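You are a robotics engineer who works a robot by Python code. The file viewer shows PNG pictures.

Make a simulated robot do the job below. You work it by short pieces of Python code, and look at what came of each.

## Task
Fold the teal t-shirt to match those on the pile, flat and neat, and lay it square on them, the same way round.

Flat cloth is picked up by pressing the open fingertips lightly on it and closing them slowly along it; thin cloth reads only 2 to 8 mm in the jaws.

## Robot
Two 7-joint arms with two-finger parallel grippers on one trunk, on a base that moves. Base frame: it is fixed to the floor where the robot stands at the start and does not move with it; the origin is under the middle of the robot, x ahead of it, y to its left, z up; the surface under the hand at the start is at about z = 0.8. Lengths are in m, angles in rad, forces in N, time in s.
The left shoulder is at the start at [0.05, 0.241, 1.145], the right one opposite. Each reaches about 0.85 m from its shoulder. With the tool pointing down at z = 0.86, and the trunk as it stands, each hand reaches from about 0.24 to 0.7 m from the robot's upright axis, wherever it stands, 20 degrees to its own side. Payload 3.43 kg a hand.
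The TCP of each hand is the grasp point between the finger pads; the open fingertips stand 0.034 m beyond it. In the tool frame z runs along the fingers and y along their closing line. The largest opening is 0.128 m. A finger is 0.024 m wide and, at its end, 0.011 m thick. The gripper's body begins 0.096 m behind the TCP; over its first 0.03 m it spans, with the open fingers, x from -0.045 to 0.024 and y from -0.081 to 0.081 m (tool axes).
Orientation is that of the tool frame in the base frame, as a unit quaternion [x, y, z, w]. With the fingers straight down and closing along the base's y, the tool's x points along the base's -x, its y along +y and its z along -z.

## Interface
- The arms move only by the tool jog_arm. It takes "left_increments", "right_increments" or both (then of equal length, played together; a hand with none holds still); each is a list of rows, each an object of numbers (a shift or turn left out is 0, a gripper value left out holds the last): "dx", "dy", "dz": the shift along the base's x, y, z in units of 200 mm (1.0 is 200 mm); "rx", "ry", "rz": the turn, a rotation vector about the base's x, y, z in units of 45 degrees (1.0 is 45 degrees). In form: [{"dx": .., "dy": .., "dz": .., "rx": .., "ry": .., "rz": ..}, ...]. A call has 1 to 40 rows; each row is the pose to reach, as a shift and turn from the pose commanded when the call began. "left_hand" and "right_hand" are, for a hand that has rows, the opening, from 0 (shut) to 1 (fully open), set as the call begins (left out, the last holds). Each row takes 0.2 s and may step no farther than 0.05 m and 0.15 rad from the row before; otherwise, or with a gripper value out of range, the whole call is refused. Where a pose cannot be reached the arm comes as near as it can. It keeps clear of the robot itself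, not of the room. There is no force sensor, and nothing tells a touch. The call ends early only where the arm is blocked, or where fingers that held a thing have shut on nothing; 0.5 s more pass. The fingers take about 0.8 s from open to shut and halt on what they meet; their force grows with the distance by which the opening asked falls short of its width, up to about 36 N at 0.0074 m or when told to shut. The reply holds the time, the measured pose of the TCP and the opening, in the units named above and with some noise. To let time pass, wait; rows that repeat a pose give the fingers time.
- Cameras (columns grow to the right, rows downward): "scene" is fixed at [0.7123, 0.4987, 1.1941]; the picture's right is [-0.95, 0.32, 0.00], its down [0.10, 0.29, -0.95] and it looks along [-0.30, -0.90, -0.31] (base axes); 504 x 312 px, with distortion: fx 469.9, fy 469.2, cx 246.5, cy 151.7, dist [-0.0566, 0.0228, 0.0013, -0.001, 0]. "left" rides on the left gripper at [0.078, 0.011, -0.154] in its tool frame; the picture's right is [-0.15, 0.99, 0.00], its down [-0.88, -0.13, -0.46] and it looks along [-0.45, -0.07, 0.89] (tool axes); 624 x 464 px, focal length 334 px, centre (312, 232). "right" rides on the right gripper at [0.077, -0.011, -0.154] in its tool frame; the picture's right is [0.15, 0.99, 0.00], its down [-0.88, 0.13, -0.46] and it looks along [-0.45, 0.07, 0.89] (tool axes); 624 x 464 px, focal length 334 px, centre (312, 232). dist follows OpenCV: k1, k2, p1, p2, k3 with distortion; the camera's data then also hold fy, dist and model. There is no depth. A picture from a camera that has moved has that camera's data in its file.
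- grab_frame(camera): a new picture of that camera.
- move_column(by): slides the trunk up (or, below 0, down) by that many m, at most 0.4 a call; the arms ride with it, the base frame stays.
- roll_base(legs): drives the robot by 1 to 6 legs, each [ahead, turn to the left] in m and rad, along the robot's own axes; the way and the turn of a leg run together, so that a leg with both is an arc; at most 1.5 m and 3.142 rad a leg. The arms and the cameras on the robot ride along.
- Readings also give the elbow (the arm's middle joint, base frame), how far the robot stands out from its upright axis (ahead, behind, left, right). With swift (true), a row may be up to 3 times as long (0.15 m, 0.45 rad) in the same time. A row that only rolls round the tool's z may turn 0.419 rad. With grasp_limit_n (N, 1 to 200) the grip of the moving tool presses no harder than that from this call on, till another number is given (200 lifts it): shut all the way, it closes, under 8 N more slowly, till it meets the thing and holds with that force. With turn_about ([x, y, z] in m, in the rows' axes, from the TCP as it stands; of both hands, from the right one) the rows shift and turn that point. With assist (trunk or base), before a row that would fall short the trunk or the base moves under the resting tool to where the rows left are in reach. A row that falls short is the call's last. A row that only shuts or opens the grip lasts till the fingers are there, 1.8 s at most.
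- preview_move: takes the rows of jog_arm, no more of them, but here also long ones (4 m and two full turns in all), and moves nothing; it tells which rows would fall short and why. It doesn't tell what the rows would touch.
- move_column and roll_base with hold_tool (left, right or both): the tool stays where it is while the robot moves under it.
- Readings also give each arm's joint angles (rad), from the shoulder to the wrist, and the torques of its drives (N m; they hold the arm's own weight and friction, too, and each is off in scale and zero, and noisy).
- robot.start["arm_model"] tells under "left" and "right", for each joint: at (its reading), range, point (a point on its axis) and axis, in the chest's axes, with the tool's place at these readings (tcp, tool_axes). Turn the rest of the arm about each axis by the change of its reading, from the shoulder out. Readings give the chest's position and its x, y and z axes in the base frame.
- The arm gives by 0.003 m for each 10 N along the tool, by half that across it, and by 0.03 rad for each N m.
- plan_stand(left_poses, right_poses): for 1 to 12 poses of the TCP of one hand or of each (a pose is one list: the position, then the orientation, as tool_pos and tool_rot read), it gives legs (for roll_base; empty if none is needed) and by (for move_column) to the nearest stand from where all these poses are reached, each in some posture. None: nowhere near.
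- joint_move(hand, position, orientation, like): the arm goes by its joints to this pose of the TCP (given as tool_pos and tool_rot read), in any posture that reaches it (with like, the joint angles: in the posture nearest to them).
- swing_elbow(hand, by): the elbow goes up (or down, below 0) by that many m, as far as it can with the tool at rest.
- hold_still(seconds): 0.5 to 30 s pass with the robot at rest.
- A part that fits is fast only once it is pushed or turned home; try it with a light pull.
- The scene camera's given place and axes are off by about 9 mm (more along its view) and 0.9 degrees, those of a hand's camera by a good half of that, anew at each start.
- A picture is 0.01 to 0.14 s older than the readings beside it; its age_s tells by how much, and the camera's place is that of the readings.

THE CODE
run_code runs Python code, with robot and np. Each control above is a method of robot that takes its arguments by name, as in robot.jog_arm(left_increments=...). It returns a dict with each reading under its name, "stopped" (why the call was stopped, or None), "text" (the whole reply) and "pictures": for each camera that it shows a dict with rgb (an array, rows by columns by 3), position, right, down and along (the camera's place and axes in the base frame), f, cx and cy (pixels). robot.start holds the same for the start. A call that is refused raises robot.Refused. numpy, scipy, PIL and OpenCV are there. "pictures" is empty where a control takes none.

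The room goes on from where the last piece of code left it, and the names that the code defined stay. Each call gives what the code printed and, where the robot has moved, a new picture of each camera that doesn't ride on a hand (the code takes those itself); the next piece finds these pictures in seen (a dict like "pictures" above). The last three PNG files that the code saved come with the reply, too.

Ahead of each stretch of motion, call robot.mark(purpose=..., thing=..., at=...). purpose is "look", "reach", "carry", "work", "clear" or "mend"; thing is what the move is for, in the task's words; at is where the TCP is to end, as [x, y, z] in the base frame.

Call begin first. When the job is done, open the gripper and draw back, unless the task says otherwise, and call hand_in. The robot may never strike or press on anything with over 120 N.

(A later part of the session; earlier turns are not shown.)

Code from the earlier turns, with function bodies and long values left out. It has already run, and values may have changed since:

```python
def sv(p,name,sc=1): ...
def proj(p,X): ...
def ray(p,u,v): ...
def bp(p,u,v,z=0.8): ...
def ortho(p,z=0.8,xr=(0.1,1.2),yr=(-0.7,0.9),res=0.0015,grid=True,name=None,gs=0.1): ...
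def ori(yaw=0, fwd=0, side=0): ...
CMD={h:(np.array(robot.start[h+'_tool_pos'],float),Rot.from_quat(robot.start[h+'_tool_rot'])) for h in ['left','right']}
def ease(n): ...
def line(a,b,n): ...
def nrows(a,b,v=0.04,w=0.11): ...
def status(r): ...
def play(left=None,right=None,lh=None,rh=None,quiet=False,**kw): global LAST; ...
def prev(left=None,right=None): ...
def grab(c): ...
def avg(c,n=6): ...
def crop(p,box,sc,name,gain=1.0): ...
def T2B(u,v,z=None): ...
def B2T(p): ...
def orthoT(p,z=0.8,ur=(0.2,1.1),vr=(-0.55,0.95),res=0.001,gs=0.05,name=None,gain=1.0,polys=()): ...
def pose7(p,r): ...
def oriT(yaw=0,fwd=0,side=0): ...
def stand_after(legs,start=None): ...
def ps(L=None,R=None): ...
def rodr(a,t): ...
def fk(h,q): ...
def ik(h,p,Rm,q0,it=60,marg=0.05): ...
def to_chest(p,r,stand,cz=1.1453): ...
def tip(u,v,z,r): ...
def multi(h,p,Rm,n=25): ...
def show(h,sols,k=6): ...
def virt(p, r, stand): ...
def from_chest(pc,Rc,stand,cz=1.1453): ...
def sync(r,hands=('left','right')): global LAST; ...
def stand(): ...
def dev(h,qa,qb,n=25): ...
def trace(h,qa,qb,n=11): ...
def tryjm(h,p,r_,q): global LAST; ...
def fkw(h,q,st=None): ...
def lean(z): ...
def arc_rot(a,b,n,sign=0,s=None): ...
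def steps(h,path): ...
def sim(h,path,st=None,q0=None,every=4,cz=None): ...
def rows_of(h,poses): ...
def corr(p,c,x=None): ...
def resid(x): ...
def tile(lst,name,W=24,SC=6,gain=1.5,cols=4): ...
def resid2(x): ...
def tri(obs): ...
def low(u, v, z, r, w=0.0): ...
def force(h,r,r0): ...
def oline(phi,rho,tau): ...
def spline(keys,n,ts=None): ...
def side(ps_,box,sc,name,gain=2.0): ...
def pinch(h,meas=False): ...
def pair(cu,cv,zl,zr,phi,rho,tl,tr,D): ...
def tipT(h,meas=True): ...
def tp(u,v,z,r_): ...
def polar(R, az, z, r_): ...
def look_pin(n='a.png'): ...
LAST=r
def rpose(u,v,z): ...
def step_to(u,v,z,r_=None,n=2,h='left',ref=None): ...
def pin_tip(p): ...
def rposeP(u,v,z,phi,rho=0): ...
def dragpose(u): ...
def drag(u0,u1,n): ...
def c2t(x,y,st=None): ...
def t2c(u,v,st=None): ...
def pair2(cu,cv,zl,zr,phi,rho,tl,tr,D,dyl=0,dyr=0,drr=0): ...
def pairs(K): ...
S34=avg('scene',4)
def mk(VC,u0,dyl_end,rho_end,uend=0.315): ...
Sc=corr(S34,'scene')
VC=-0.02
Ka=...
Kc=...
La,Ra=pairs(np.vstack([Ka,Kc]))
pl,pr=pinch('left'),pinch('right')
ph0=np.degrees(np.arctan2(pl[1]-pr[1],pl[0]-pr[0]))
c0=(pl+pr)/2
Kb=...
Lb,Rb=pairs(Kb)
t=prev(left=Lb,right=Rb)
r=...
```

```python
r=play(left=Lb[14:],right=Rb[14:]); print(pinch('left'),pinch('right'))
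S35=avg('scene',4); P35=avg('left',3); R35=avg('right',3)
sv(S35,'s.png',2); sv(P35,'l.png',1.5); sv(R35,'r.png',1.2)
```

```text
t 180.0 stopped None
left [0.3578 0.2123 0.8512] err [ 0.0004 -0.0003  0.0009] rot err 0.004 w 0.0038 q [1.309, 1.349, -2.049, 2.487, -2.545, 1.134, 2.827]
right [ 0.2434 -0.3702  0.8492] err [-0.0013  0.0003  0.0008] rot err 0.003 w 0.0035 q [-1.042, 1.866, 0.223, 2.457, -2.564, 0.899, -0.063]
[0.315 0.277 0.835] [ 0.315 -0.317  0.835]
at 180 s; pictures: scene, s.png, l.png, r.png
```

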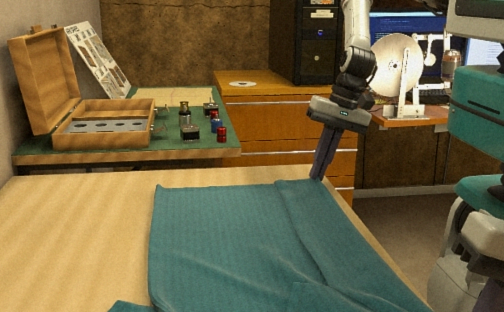

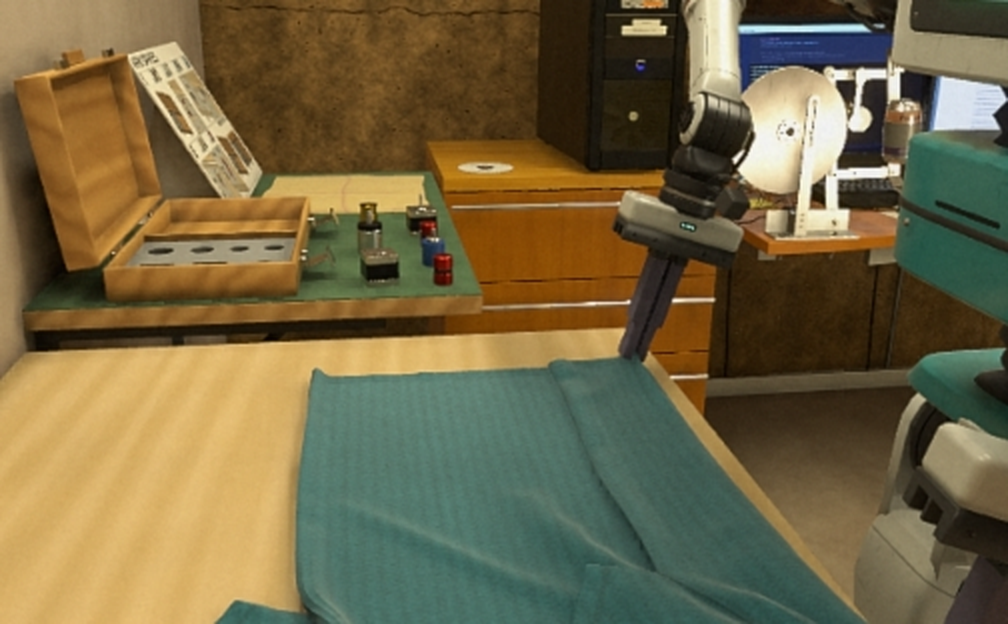

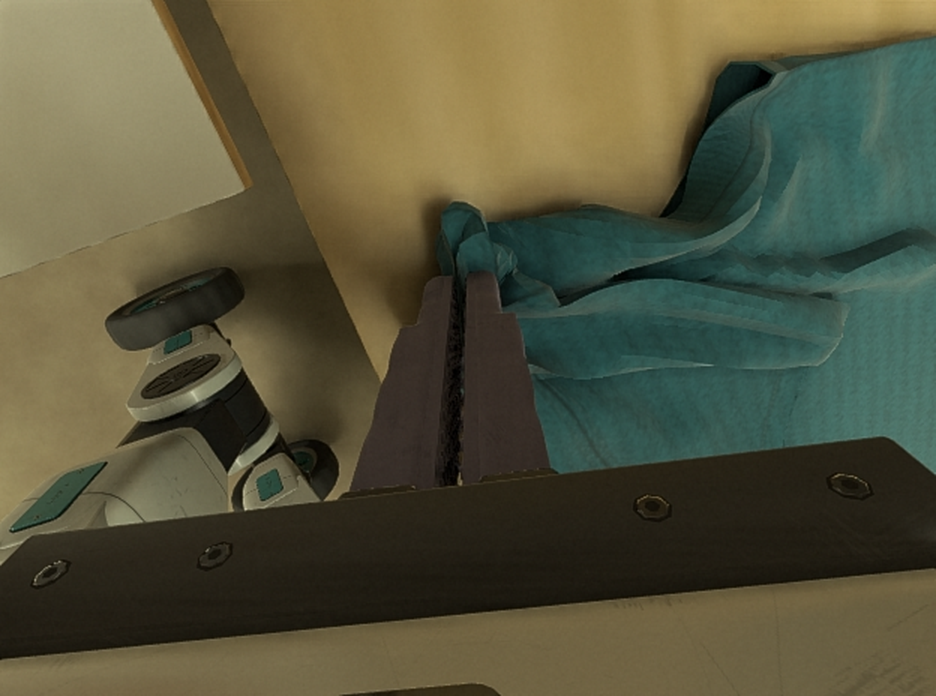

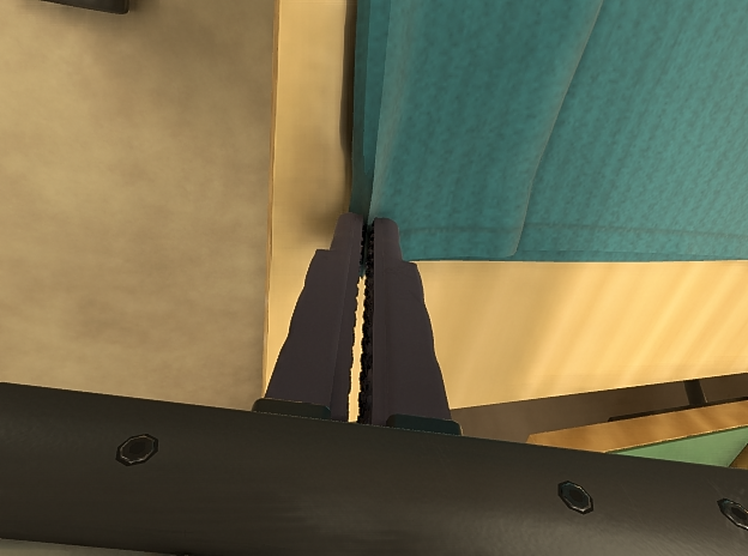

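```python
P35=avg('left',8)
orthoT(corr(P35,'left'),z=0.807,ur=(0.25,0.70),vr=(0.10,0.44),res=0.0004,gs=0.02,gain=1.8,name='a.png')
orthoT(corr(S35,'scene'),z=0.803,ur=(0.22,0.9),vr=(-0.45,0.25),res=0.0007,gs=0.05,gain=1.6,name='b.png')
crop(P35,(270,20,624,300),4,'c1.png',2.2)
```

```text
at 180 s; pictures: a.png, b.png, c1.png
```

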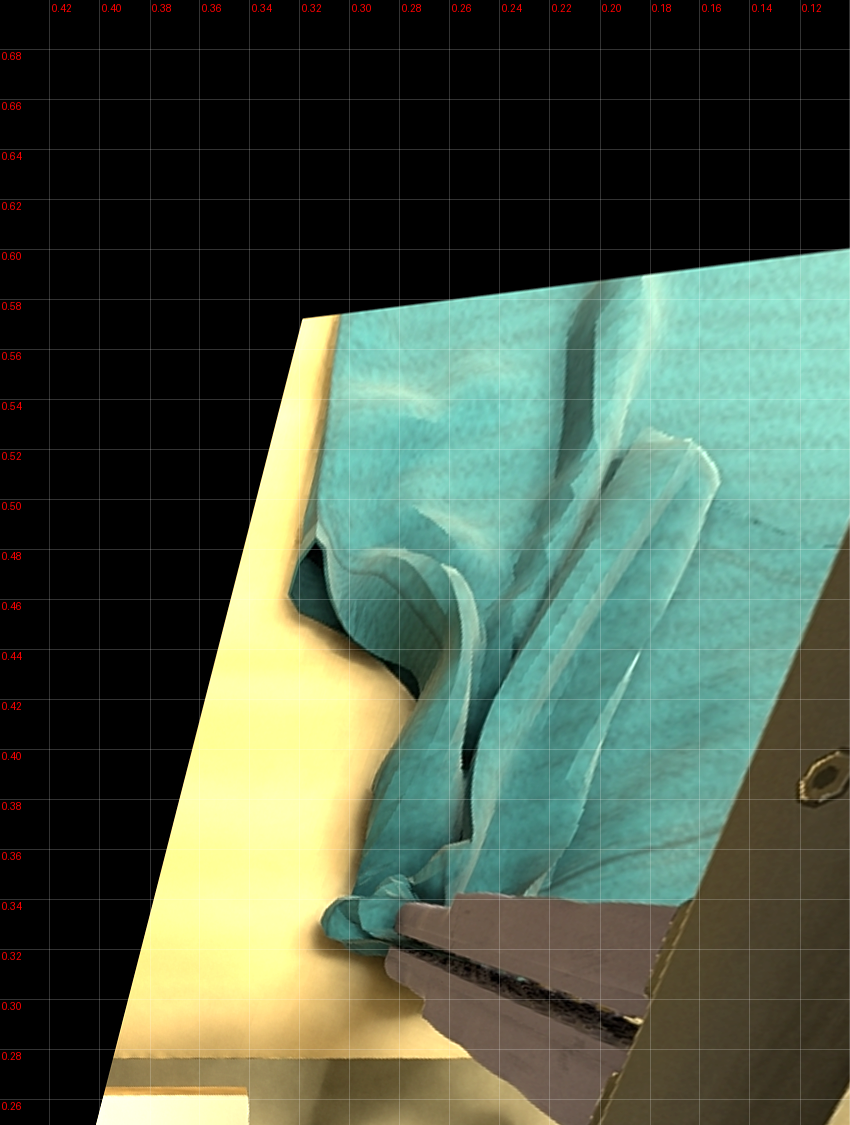

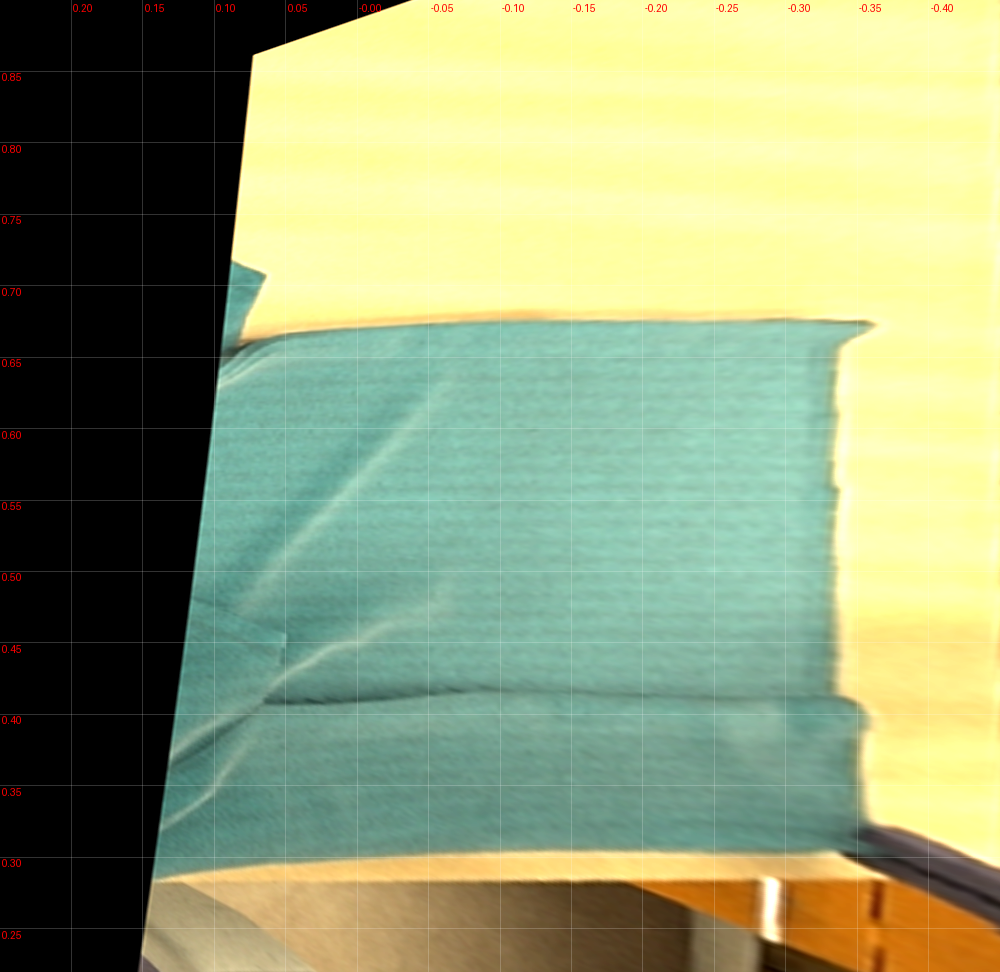

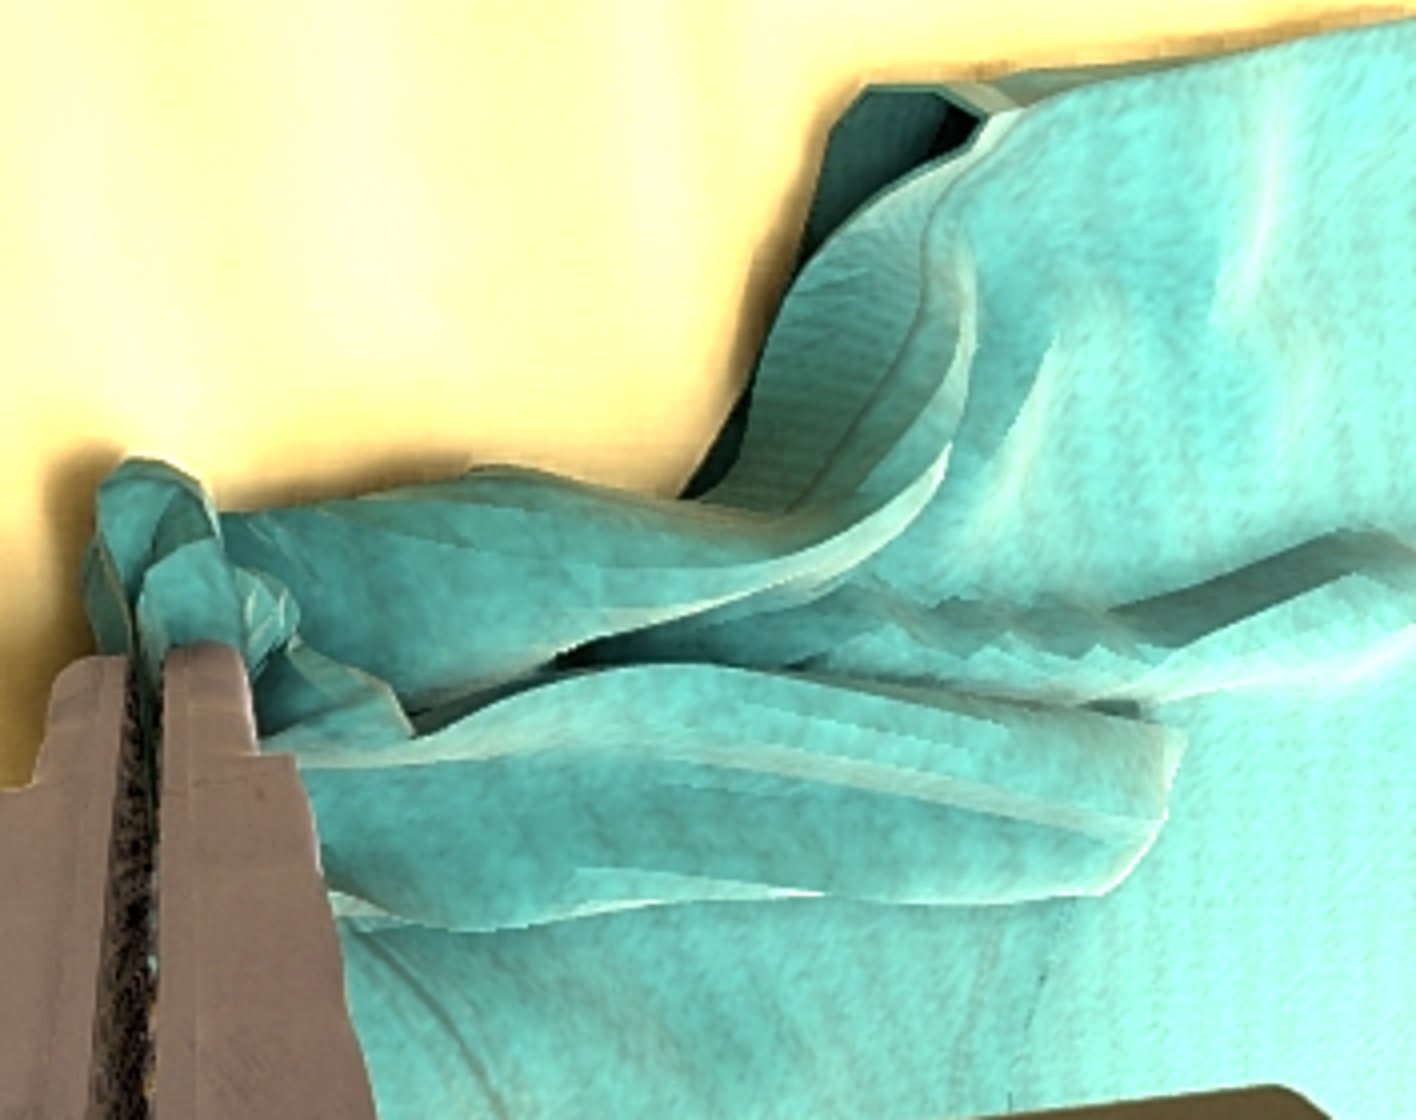

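```python
robot.mark(purpose='clear',thing='the teal t-shirt',at=[float(x) for x in T2B(0.45,0.30,1.0)])
r=play(left=[CMD['left']],right=[CMD['right']],lh=0.036/0.128,rh=0.036/0.128,quiet=True)
def up_path(h,goal,n,lift=0.05):
    p0,r0_=CMD[h]; mid=p0-r0_.apply([0,0,lift])
    s=ease(n); P=np.array([(1-t)**2*p0+2*t*(1-t)*mid+t*t*goal[0] for t in s])
    Rr=arc_rot(CMD[h],goal,n,0,s**1.5)
    return [(p,x[1]) for p,x in zip(P,Rr)]
gl=(T2B(0.47,0.34,1.02),oline(88,8,0)); gr=(T2B(0.42,-0.35,0.98),oline(90,8,0))
pa=up_path('left',gl,10,0.12); pb=up_path('right',gr,10,0.10); t=prev(left=pa,right=pb); print(t)
if t.startswith('every'):
    r=play(left=pa,right=pb)
    P36=avg('left',6); sv(P36,'l.png',1.5)
    orthoT(corr(P36,'left'),z=0.805,ur=(0.25,0.88),vr=(-0.15,0.44),res=0.0005,gs=0.02,gain=1.6,name='a.png')
```

```text
left hand would fall short: row 1, 2, 3, 4, 5 (row 1: joint 4 at its end (1 is at the shoulder); short by 0.005 m and 0.0 rad; another posture of the arm reaches the last pose; with assist the robot looks for a place from which the rows are in reach)
right hand would fall short: row 3, 4 (row 3: joint 4 at its end (1 is at the shoulder); short by 0.019 m and 0.0 rad; another posture of the arm reaches the last pose; with assist the robot looks for a place from which the rows are in reach)
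at 181 s; pictures: scene
```

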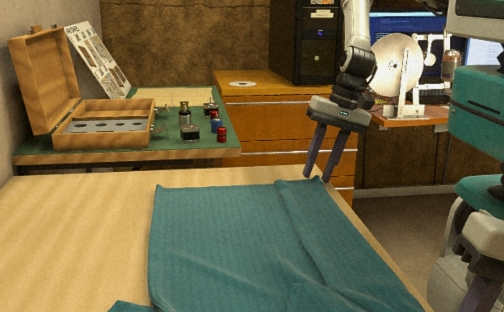

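```python
def bez(h,mid,goal,n,pw=1.0,sign=0):
    p0,r0_=CMD[h]; s=ease(n); P=np.array([(1-t)**2*p0+2*t*(1-t)*np.asarray(mid)+t*t*goal[0] for t in s])
    Rr=arc_rot(CMD[h],goal,n,sign,s**pw); return [(p,x[1]) for p,x in zip(P,Rr)]
gl=(T2B(0.48,0.35,1.02),oline(88,3,0)); gr=(T2B(0.42,-0.36,0.98),oline(90,3,0))
pa=bez('left',CMD['left'][0]+T2B(0.015,0.01,0.11),gl,10,0.6); pb=bez('right',CMD['right'][0]+T2B(0.01,-0.005,0.09),gr,10,0.6); t=prev(left=pa,right=pb); print(t,steps('left',pa))
if t.startswith('every'):
    r=play(left=pa,right=pb)
    P36=avg('left',6); sv(P36,'l.png',1.5)
    orthoT(corr(P36,'left'),z=0.805,ur=(0.25,0.88),vr=(-0.15,0.44),res=0.0005,gs=0.02,gain=1.6,name='a.png')
```

```text
every row is in reach (np.float64(0.033), 0.053)
t 183.5 stopped None
left [0.5375 0.2522 1.0203] err [-0.0005  0.0002  0.0003] rot err 0.006 w 0.0356 q [1.733, 1.14, -1.686, 1.768, -1.529, 1.539, 2.157]
right [ 0.3426 -0.4336  0.9811] err [-0.001  -0.0001  0.0011] rot err 0.004 w 0.0354 q [-0.628, 2.131, 0.344, 2.012, -1.312, 1.033, -0.916]
at 184 s; pictures: scene, l.png, a.png
```

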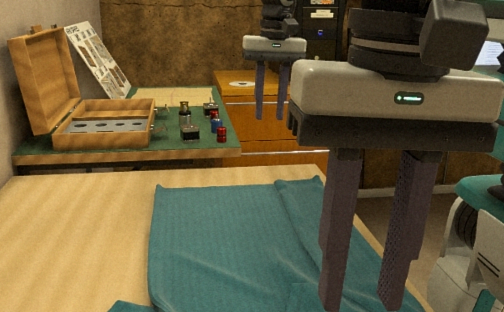

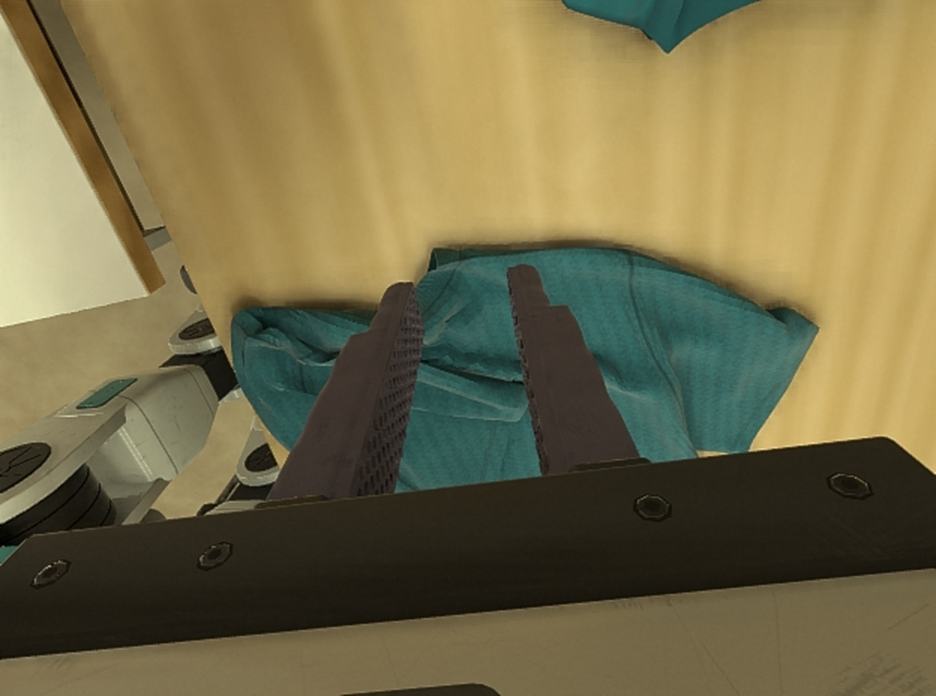

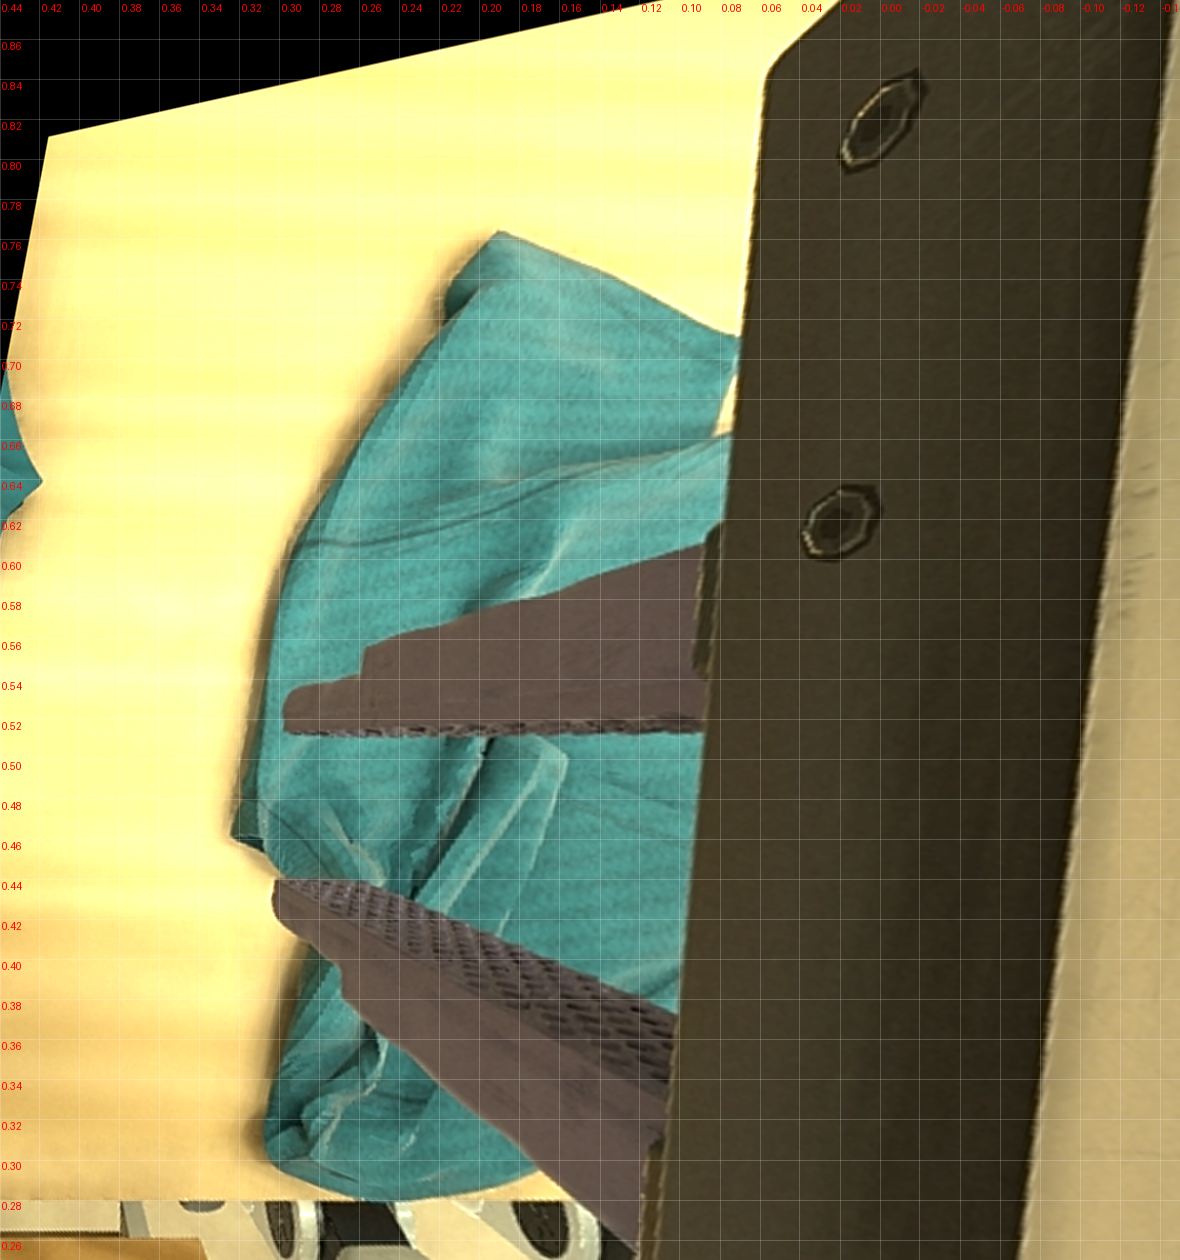

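```python
P36=avg('left',14); crop(P36,(145,150,365,340),6,'c1.png',2.4)
```

```text
at 184 s; pictures: c1.png
```

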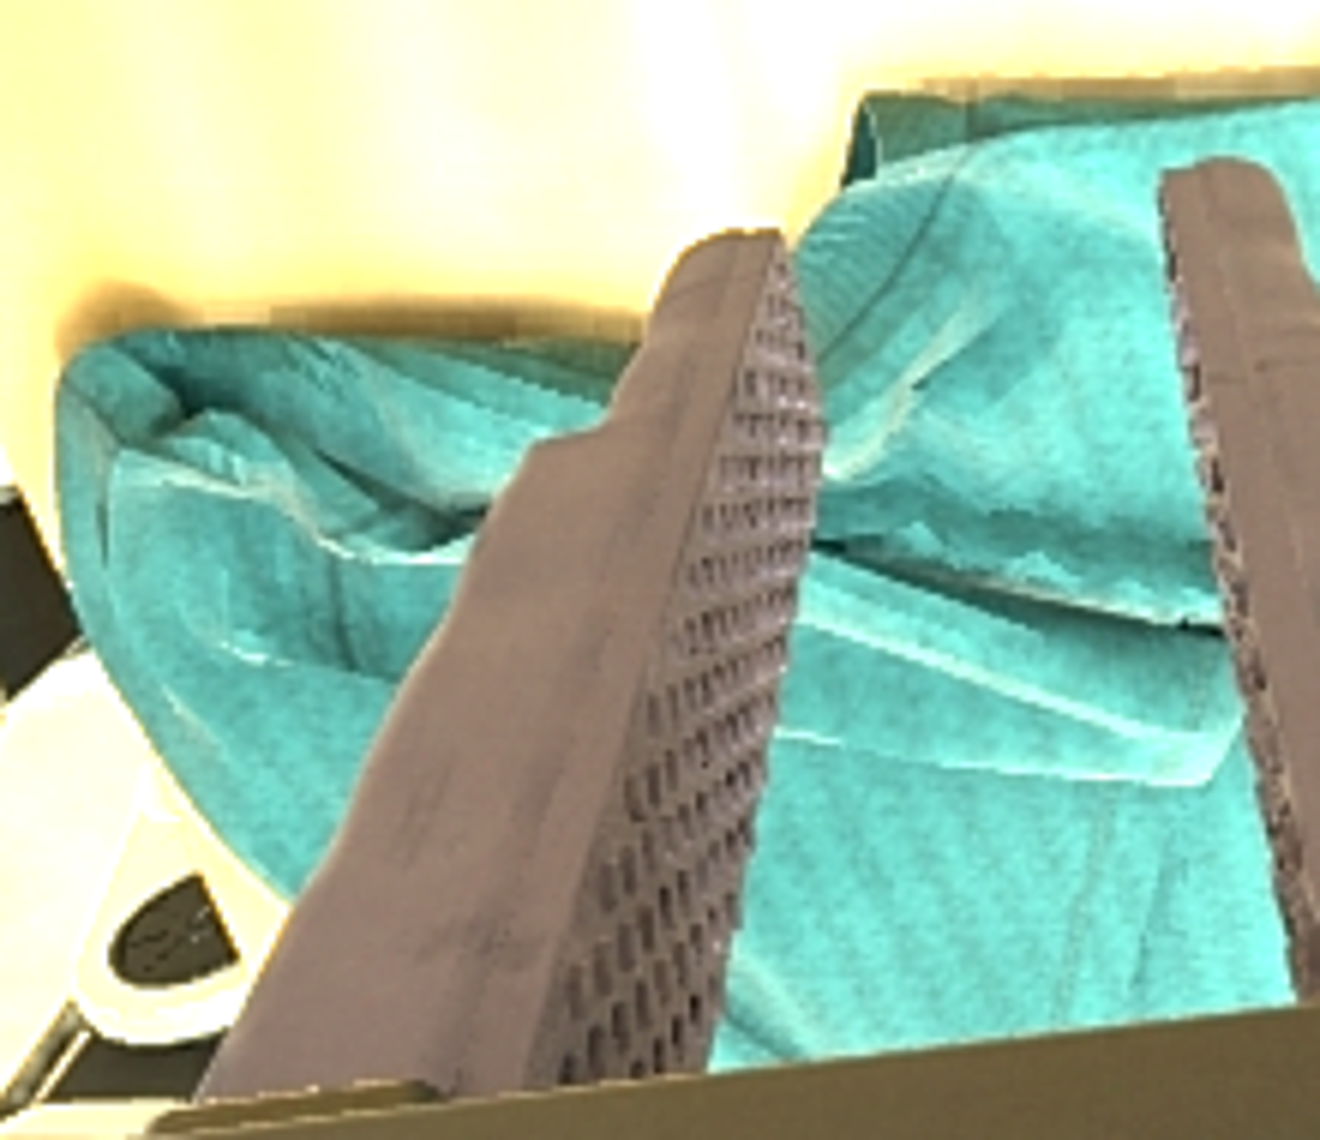

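```python
rV=oline(90,0,0)
robot.mark(purpose='mend',thing='the teal t-shirt: smooth the rolled edge of the folded-in sleeve',at=[float(x) for x in tip(0.49,0.14,0.81,rV)])
g=tp(0.455,0.19,0.91,rV); pa=line(CMD['left'],g,7); t=prev(left=pa); print(t)
r=play(left=pa,lh=0.06/0.128)
P37=avg('left',8); crop(P37,(0,0,624,345),2,'c1.png',2.0)
orthoT(corr(P37,'left'),z=0.81,ur=(0.26,0.70),vr=(0.0,0.36),res=0.0004,gs=0.02,gain=1.9,name='a.png')
```

```text
every row is in reach
t 185.4 stopped None
left [0.4823 0.0992 0.9436] err [-0.0006 -0.0005 -0.0004] rot err 0.003 w 0.0597 q [1.587, 0.785, -1.744, 1.871, -1.611, 1.412, 2.656]
right [ 0.3426 -0.4335  0.9808] err [-0.001   0.      0.0008] rot err 0.001 w 0.0354 q [-0.628, 2.131, 0.344, 2.012, -1.314, 1.031, -0.915]
at 185 s; pictures: scene, c1.png, a.png
```

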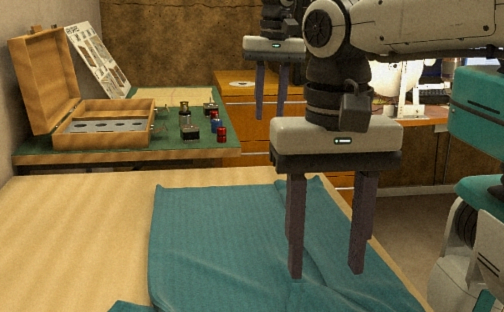

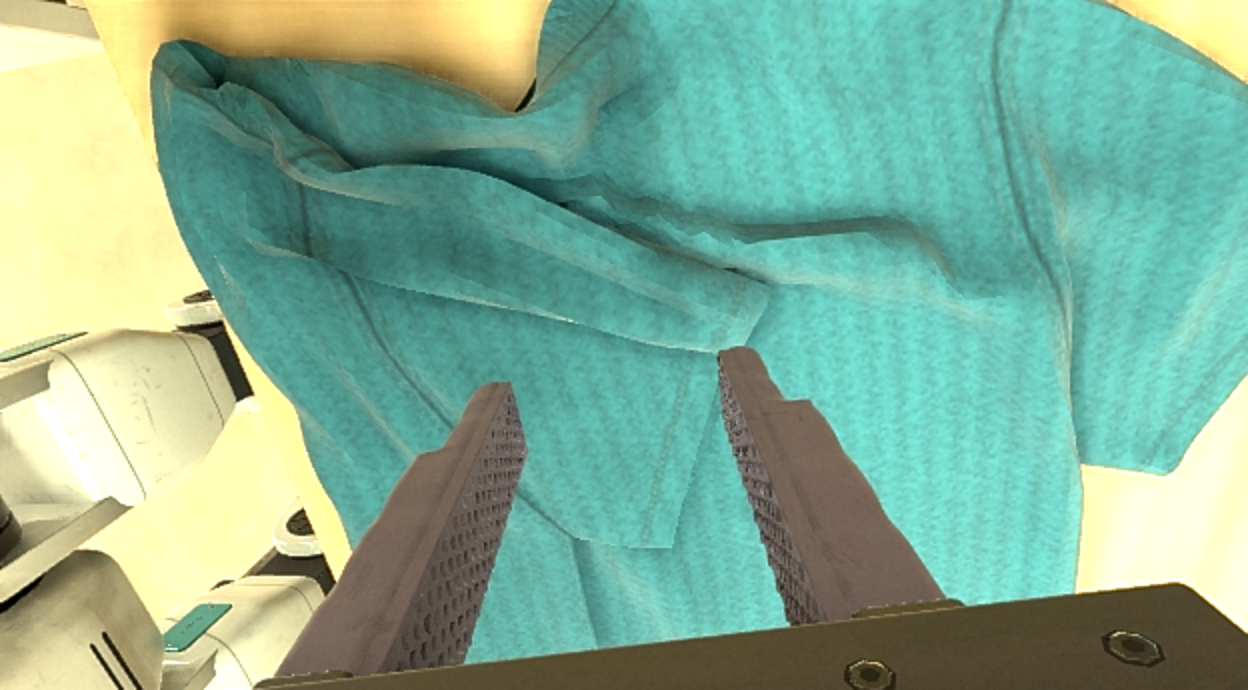

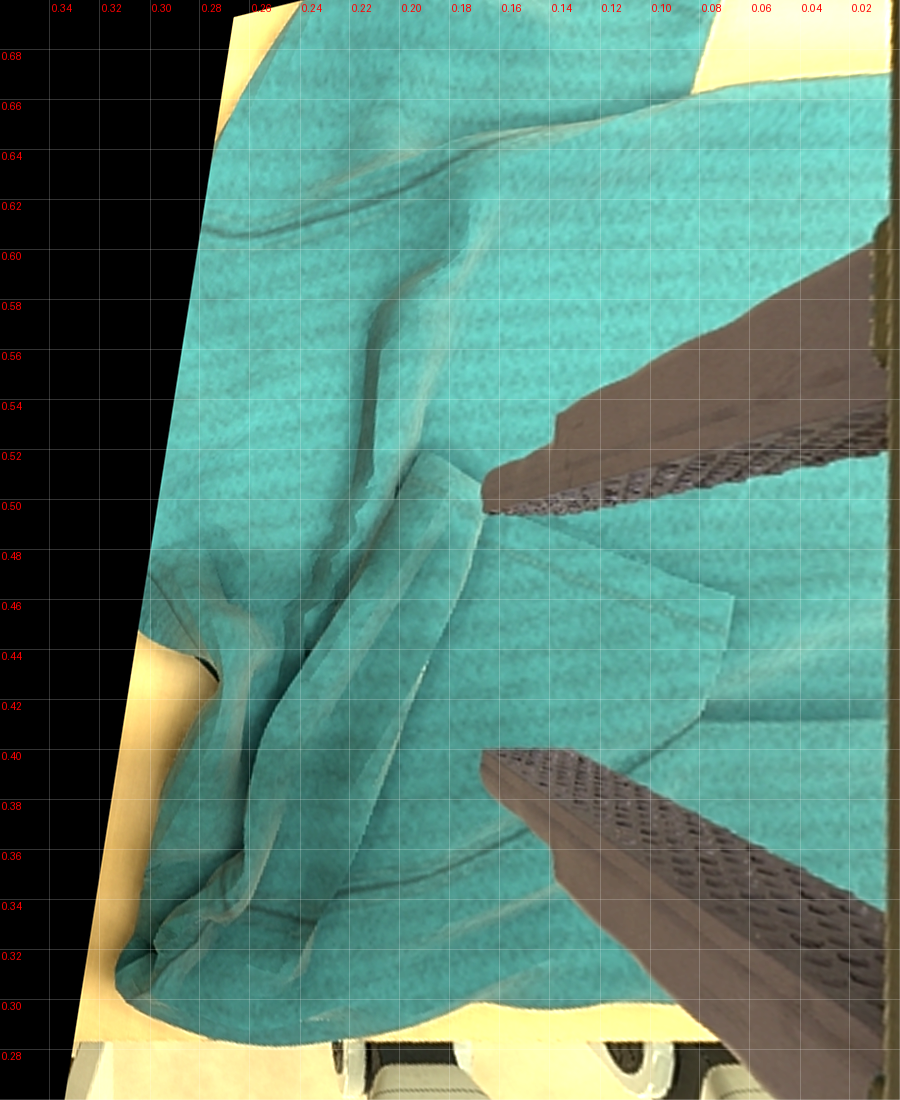

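```python
import inspect
pl=corr(avg('left',4),'left'); pr=corr(avg('right',4),'right'); psn=corr(avg('scene',4),'scene')
sv(pl,'l.png',1.5); sv(pr,'r.png',1.5); sv(psn,'s.png',2)
```

```text
at 185 s; pictures: l.png, r.png, s.png
```

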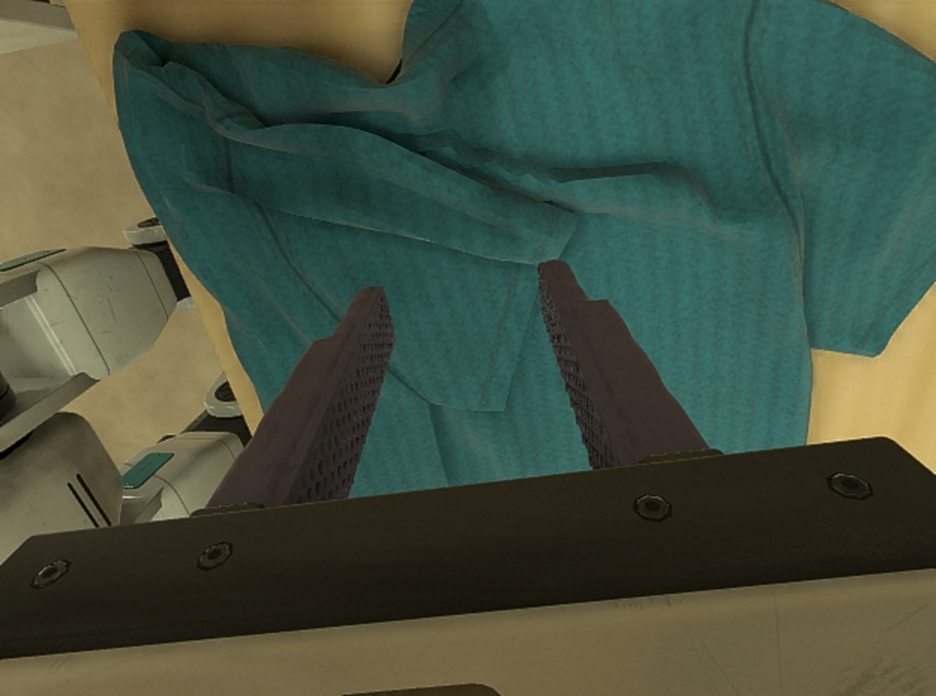

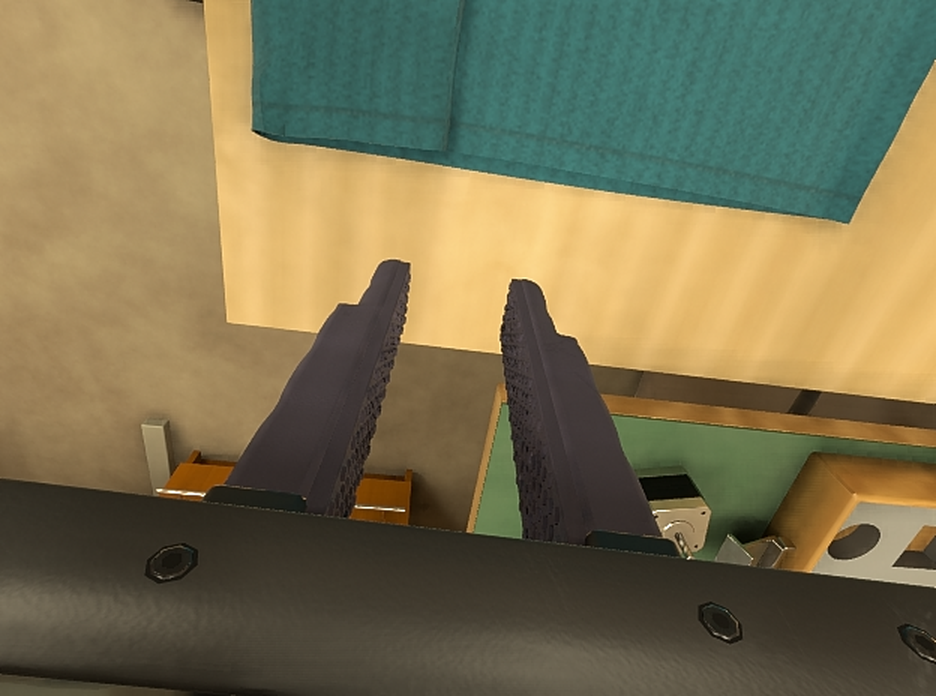

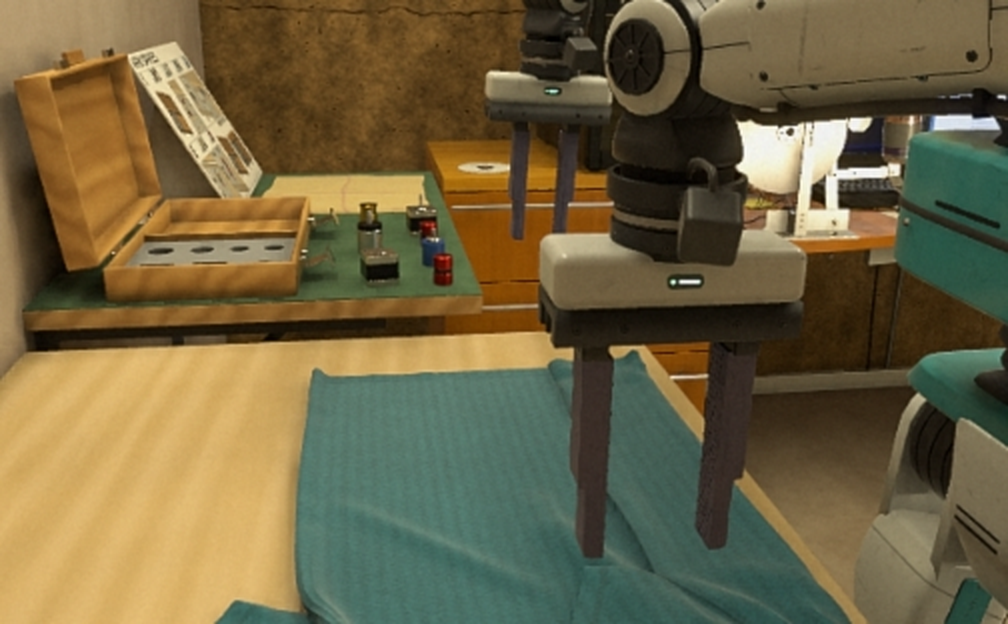

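```python
orthoT(pl,z=0.806,ur=(0.25,0.80),vr=(0.0,0.40),res=0.0005,gs=0.05,name='ol.png',gain=1.8)
crop(pl,(60,0,440,220),3,'cl.png',2.0)
print(tipT('left'),tipT('right'),stand())
print(LAST['text'])
```

```text
[0.45460624 0.18941378 0.90960014] [ 0.4208056  -0.36013669  0.94684687] [ 0.01544926 -0.00453547  0.04738899]
time: 185.4
left_tool_pos: [0.4823, 0.0992, 0.9436]
left_tool_rot: [0.772, 0.636, 0.001, 0.001]
left_width: 0.0597
left_joint angles: [1.587, 0.785, -1.744, 1.871, -1.611, 1.412, 2.656]
left_joint torques: [10.77, -0.72, 5.84, -0.64, 0.24, -0.24, 0.01]
left_elbow: [0.377, 0.377, 1.227]
right_tool_pos: [0.3426, -0.4335, 0.9808]
right_tool_rot: [0.771, 0.636, 0.017, 0.02]
right_width: 0.0354
right_joint angles: [-0.628, 2.131, 0.344, 2.012, -1.314, 1.031, -0.915]
right_joint torques: [8.7, 6.86, 6.79, -1.89, 0.13, -0.08, -0.06]
right_elbow: [0.082, -0.53, 1.354]
left joints allow a turn about the tool's z of: [5.585, -0.349]
trunk travel left (down, up): [-0.399, 0.002]
robot x, y, heading: [0.0158, -0.0072, -0.194]
stands out: [0.5, 0.28, 0.51, 0.57]
chest position: [0.0143, -0.0074, 1.2272]
chest axes: [[0.9818, -0.19, -0.0001], [0.19, 0.9818, 0.0], [0.0001, 0.0, 1.0]]
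at 185 s; pictures: ol.png, cl.png
```

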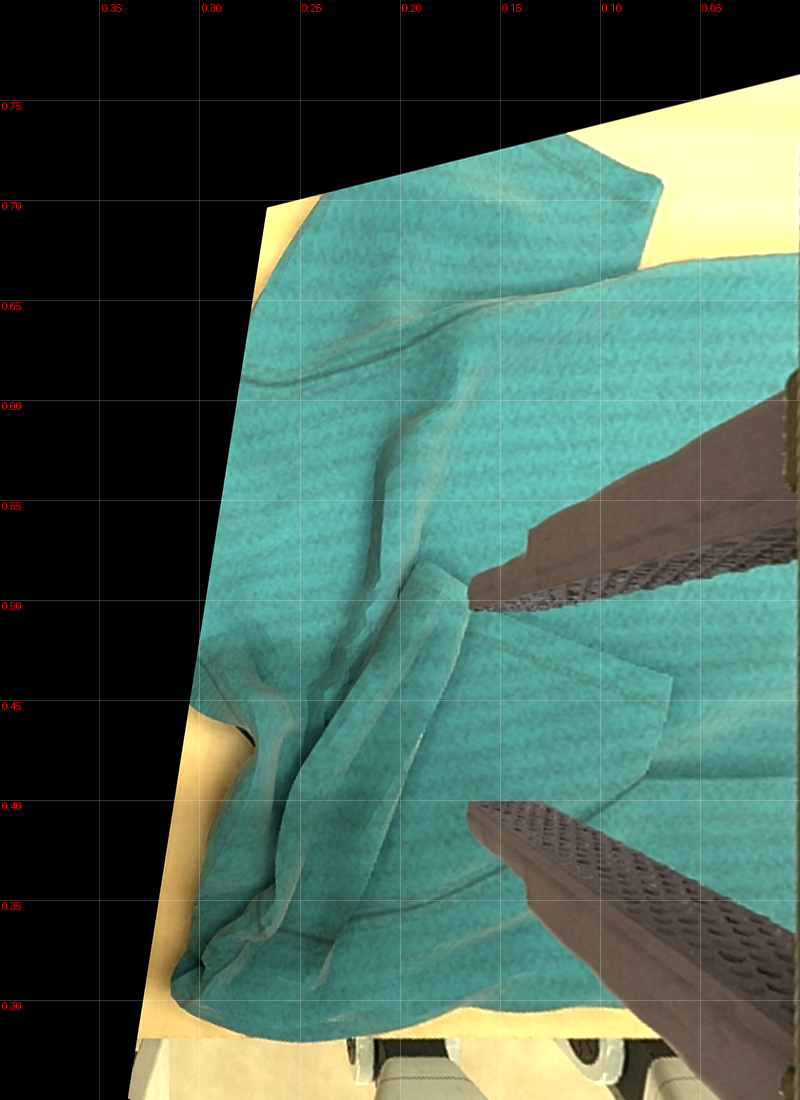

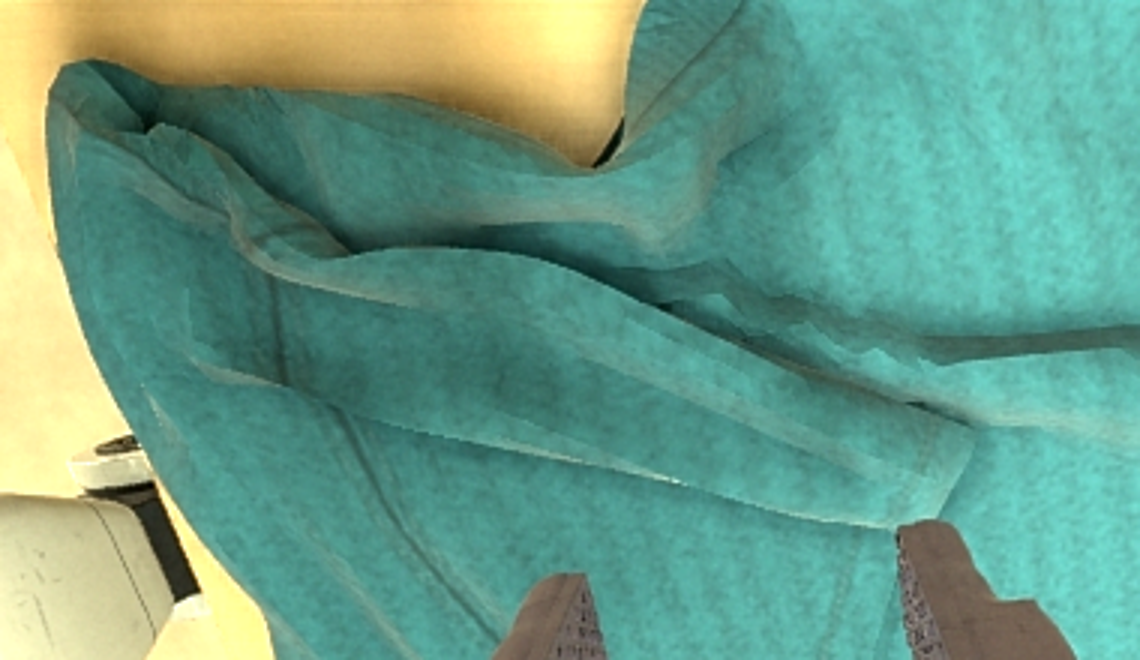

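```python
import time
r0=oline(90,0,0)
g=tip(0.53,0.275,0.865,r0)
print(g)
robot.mark(purpose='mend',thing='teal t-shirt, rumpled shoulder',at=[float(x) for x in tip(0.568,0.312,0.8015,r0)[0]] if isinstance(g,tuple) else [float(x) for x in tip(0.568,0.312,0.8015,r0)])
print(tp(0.53,0.275,0.865,r0))
```

```text
[0.57273488 0.16881871 0.899     ]
(array([0.57273488, 0.16881871, 0.899     ]), Rotation.from_matrix(array([[ 0.190809  ,  0.98162718,  0.        ],
                            [ 0.98162718, -0.190809  , -0.        ],
                            [-0.        ,  0.        , -1.        ]])))
at 185 s; pictures: none, as the robot has not moved
```

```python
path=line(CMD['left'],tp(0.53,0.275,0.865,r0),5)
print(steps('left',path))
r=play(left=path)
R0=r
pl=corr(avg('left',4),'left')
sv(pl,'l.png',1.5)
orthoT(pl,z=0.804,ur=(0.25,0.80),vr=(0.05,0.45),res=0.0005,gs=0.05,name='ol.png',gain=1.8)
```

```text
(np.float64(0.03), 0.0)
t 186.8 stopped None
left [0.5723 0.1686 0.8985] err [-0.0004 -0.0002 -0.0005] rot err 0.004 w 0.0597 q [1.508, 0.803, -1.775, 1.492, -1.593, 1.316, 2.264]
right [ 0.3425 -0.4335  0.9809] err [-0.0011  0.      0.0009] rot err 0.004 w 0.0354 q [-0.63, 2.131, 0.342, 2.012, -1.316, 1.03, -0.915]
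at 187 s; pictures: scene, l.png, ol.png
```

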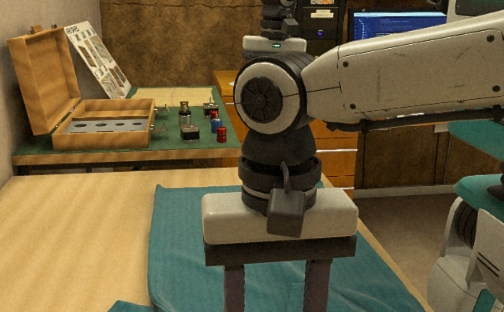

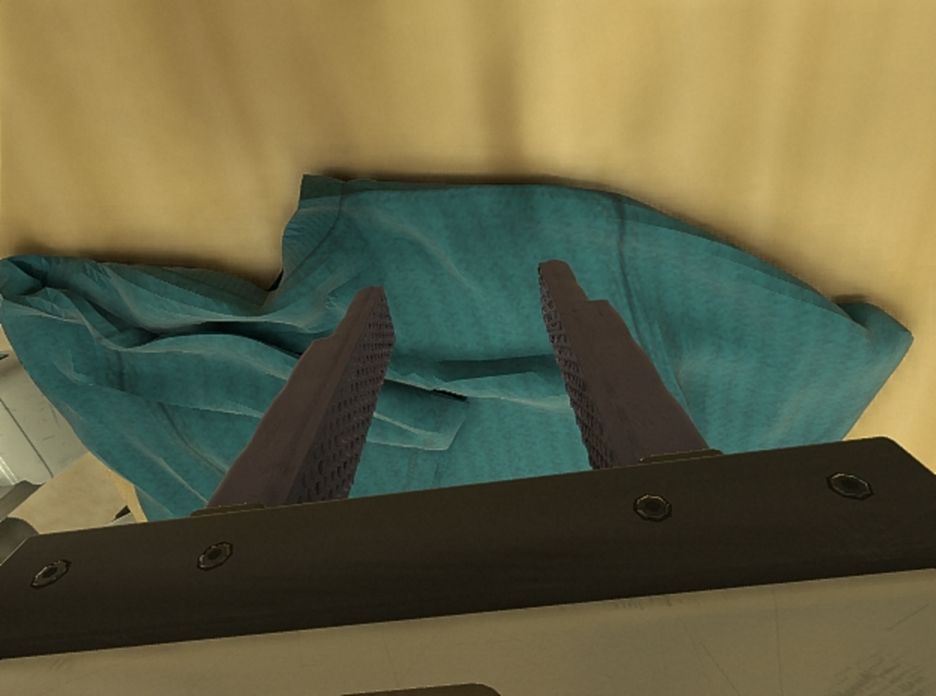

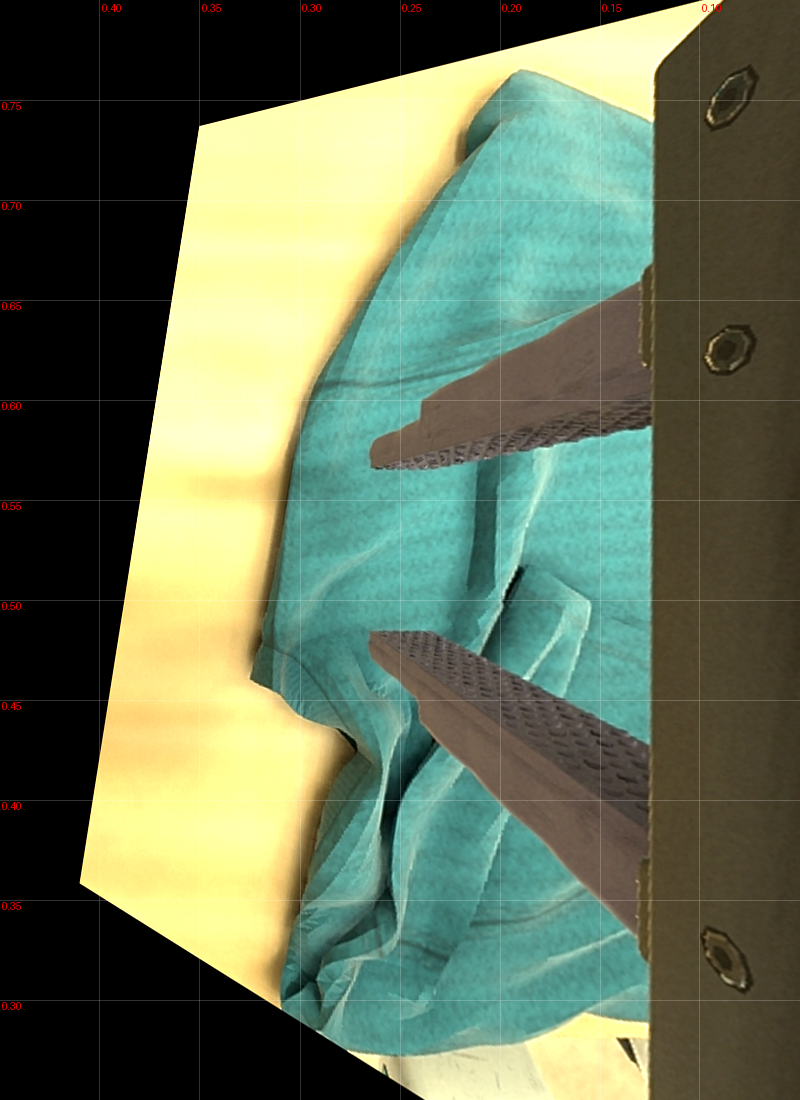

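```python
zs=[0.848,0.83,0.816,0.808,0.804,0.8013]
path=[tp(0.53,0.275+0.005*min(1,(i+1)/3),z,r0) for i,z in enumerate(zs)]
r=play(left=path)
print(tipT('left'), force('left',r,R0))
n=12
path=[]
for i in range(1,n+1):
    s=i/n
    path.append(tp(0.53+0.036*s,0.28+0.036*s,0.8013,oline(90-7*s,0,0)))
print(steps('left',path))
if r['stopped'] is None and tipT('left')[2]<0.8045:
    r=play(left=path)
    print(tipT('left'), force('left',r,R0))
pl=corr(avg('left',4),'left')
sv(pl,'l.png',1.5)
orthoT(pl,z=0.804,ur=(0.25,0.80),vr=(0.05,0.45),res=0.0005,gs=0.05,name='ol.png',gain=1.8)
```

```text
t 188.2 stopped None
left [0.5734 0.1734 0.8369] err [-0.0003 -0.0003  0.0016] rot err 0.005 w 0.0597 q [1.393, 0.766, -1.798, 1.405, -1.646, 1.201, 2.238]
right [ 0.3423 -0.4336  0.981 ] err [-0.0013 -0.0001  0.001 ] rot err 0.004 w 0.0354 q [-0.63, 2.131, 0.342, 2.012, -1.316, 1.03, -0.915]
[0.52988364 0.27953738 0.80290027] [-0.2  1.   3.4]
Traceback (most recent call last):
  File "code87", line 10, in <module>
    path.append(tp(0.53+0.036*s,0.28+0.036*s,0.8013,oline(90-7*s,0,0)))
                                                    ~~~~~^^^^^^^^^^^^
  File "code30", line 11, in oline
    return Rot.from_euler('z',phi-11+180,degrees=True)*Rot.from_euler('x',rho,degrees=True)*Rot.from_euler('y',tau,degrees=True)*R0
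           ~~~~~~~~~~~~~~~~~~~~~~~~~~~~~~~~~~~~~~~~~~~~~~~~~~~~~~~~~~~~~~~~~~~~~~~~~~~~~~~~~~~~~~~~~~~~~~~~~~~~~~~~~~~~~~~~~~~~~^~~
TypeError: Argument 'other' has incorrect type (expected scipy.spatial.transform._rotation.Rotation, got dict)
at 188 s; pictures: scene
```

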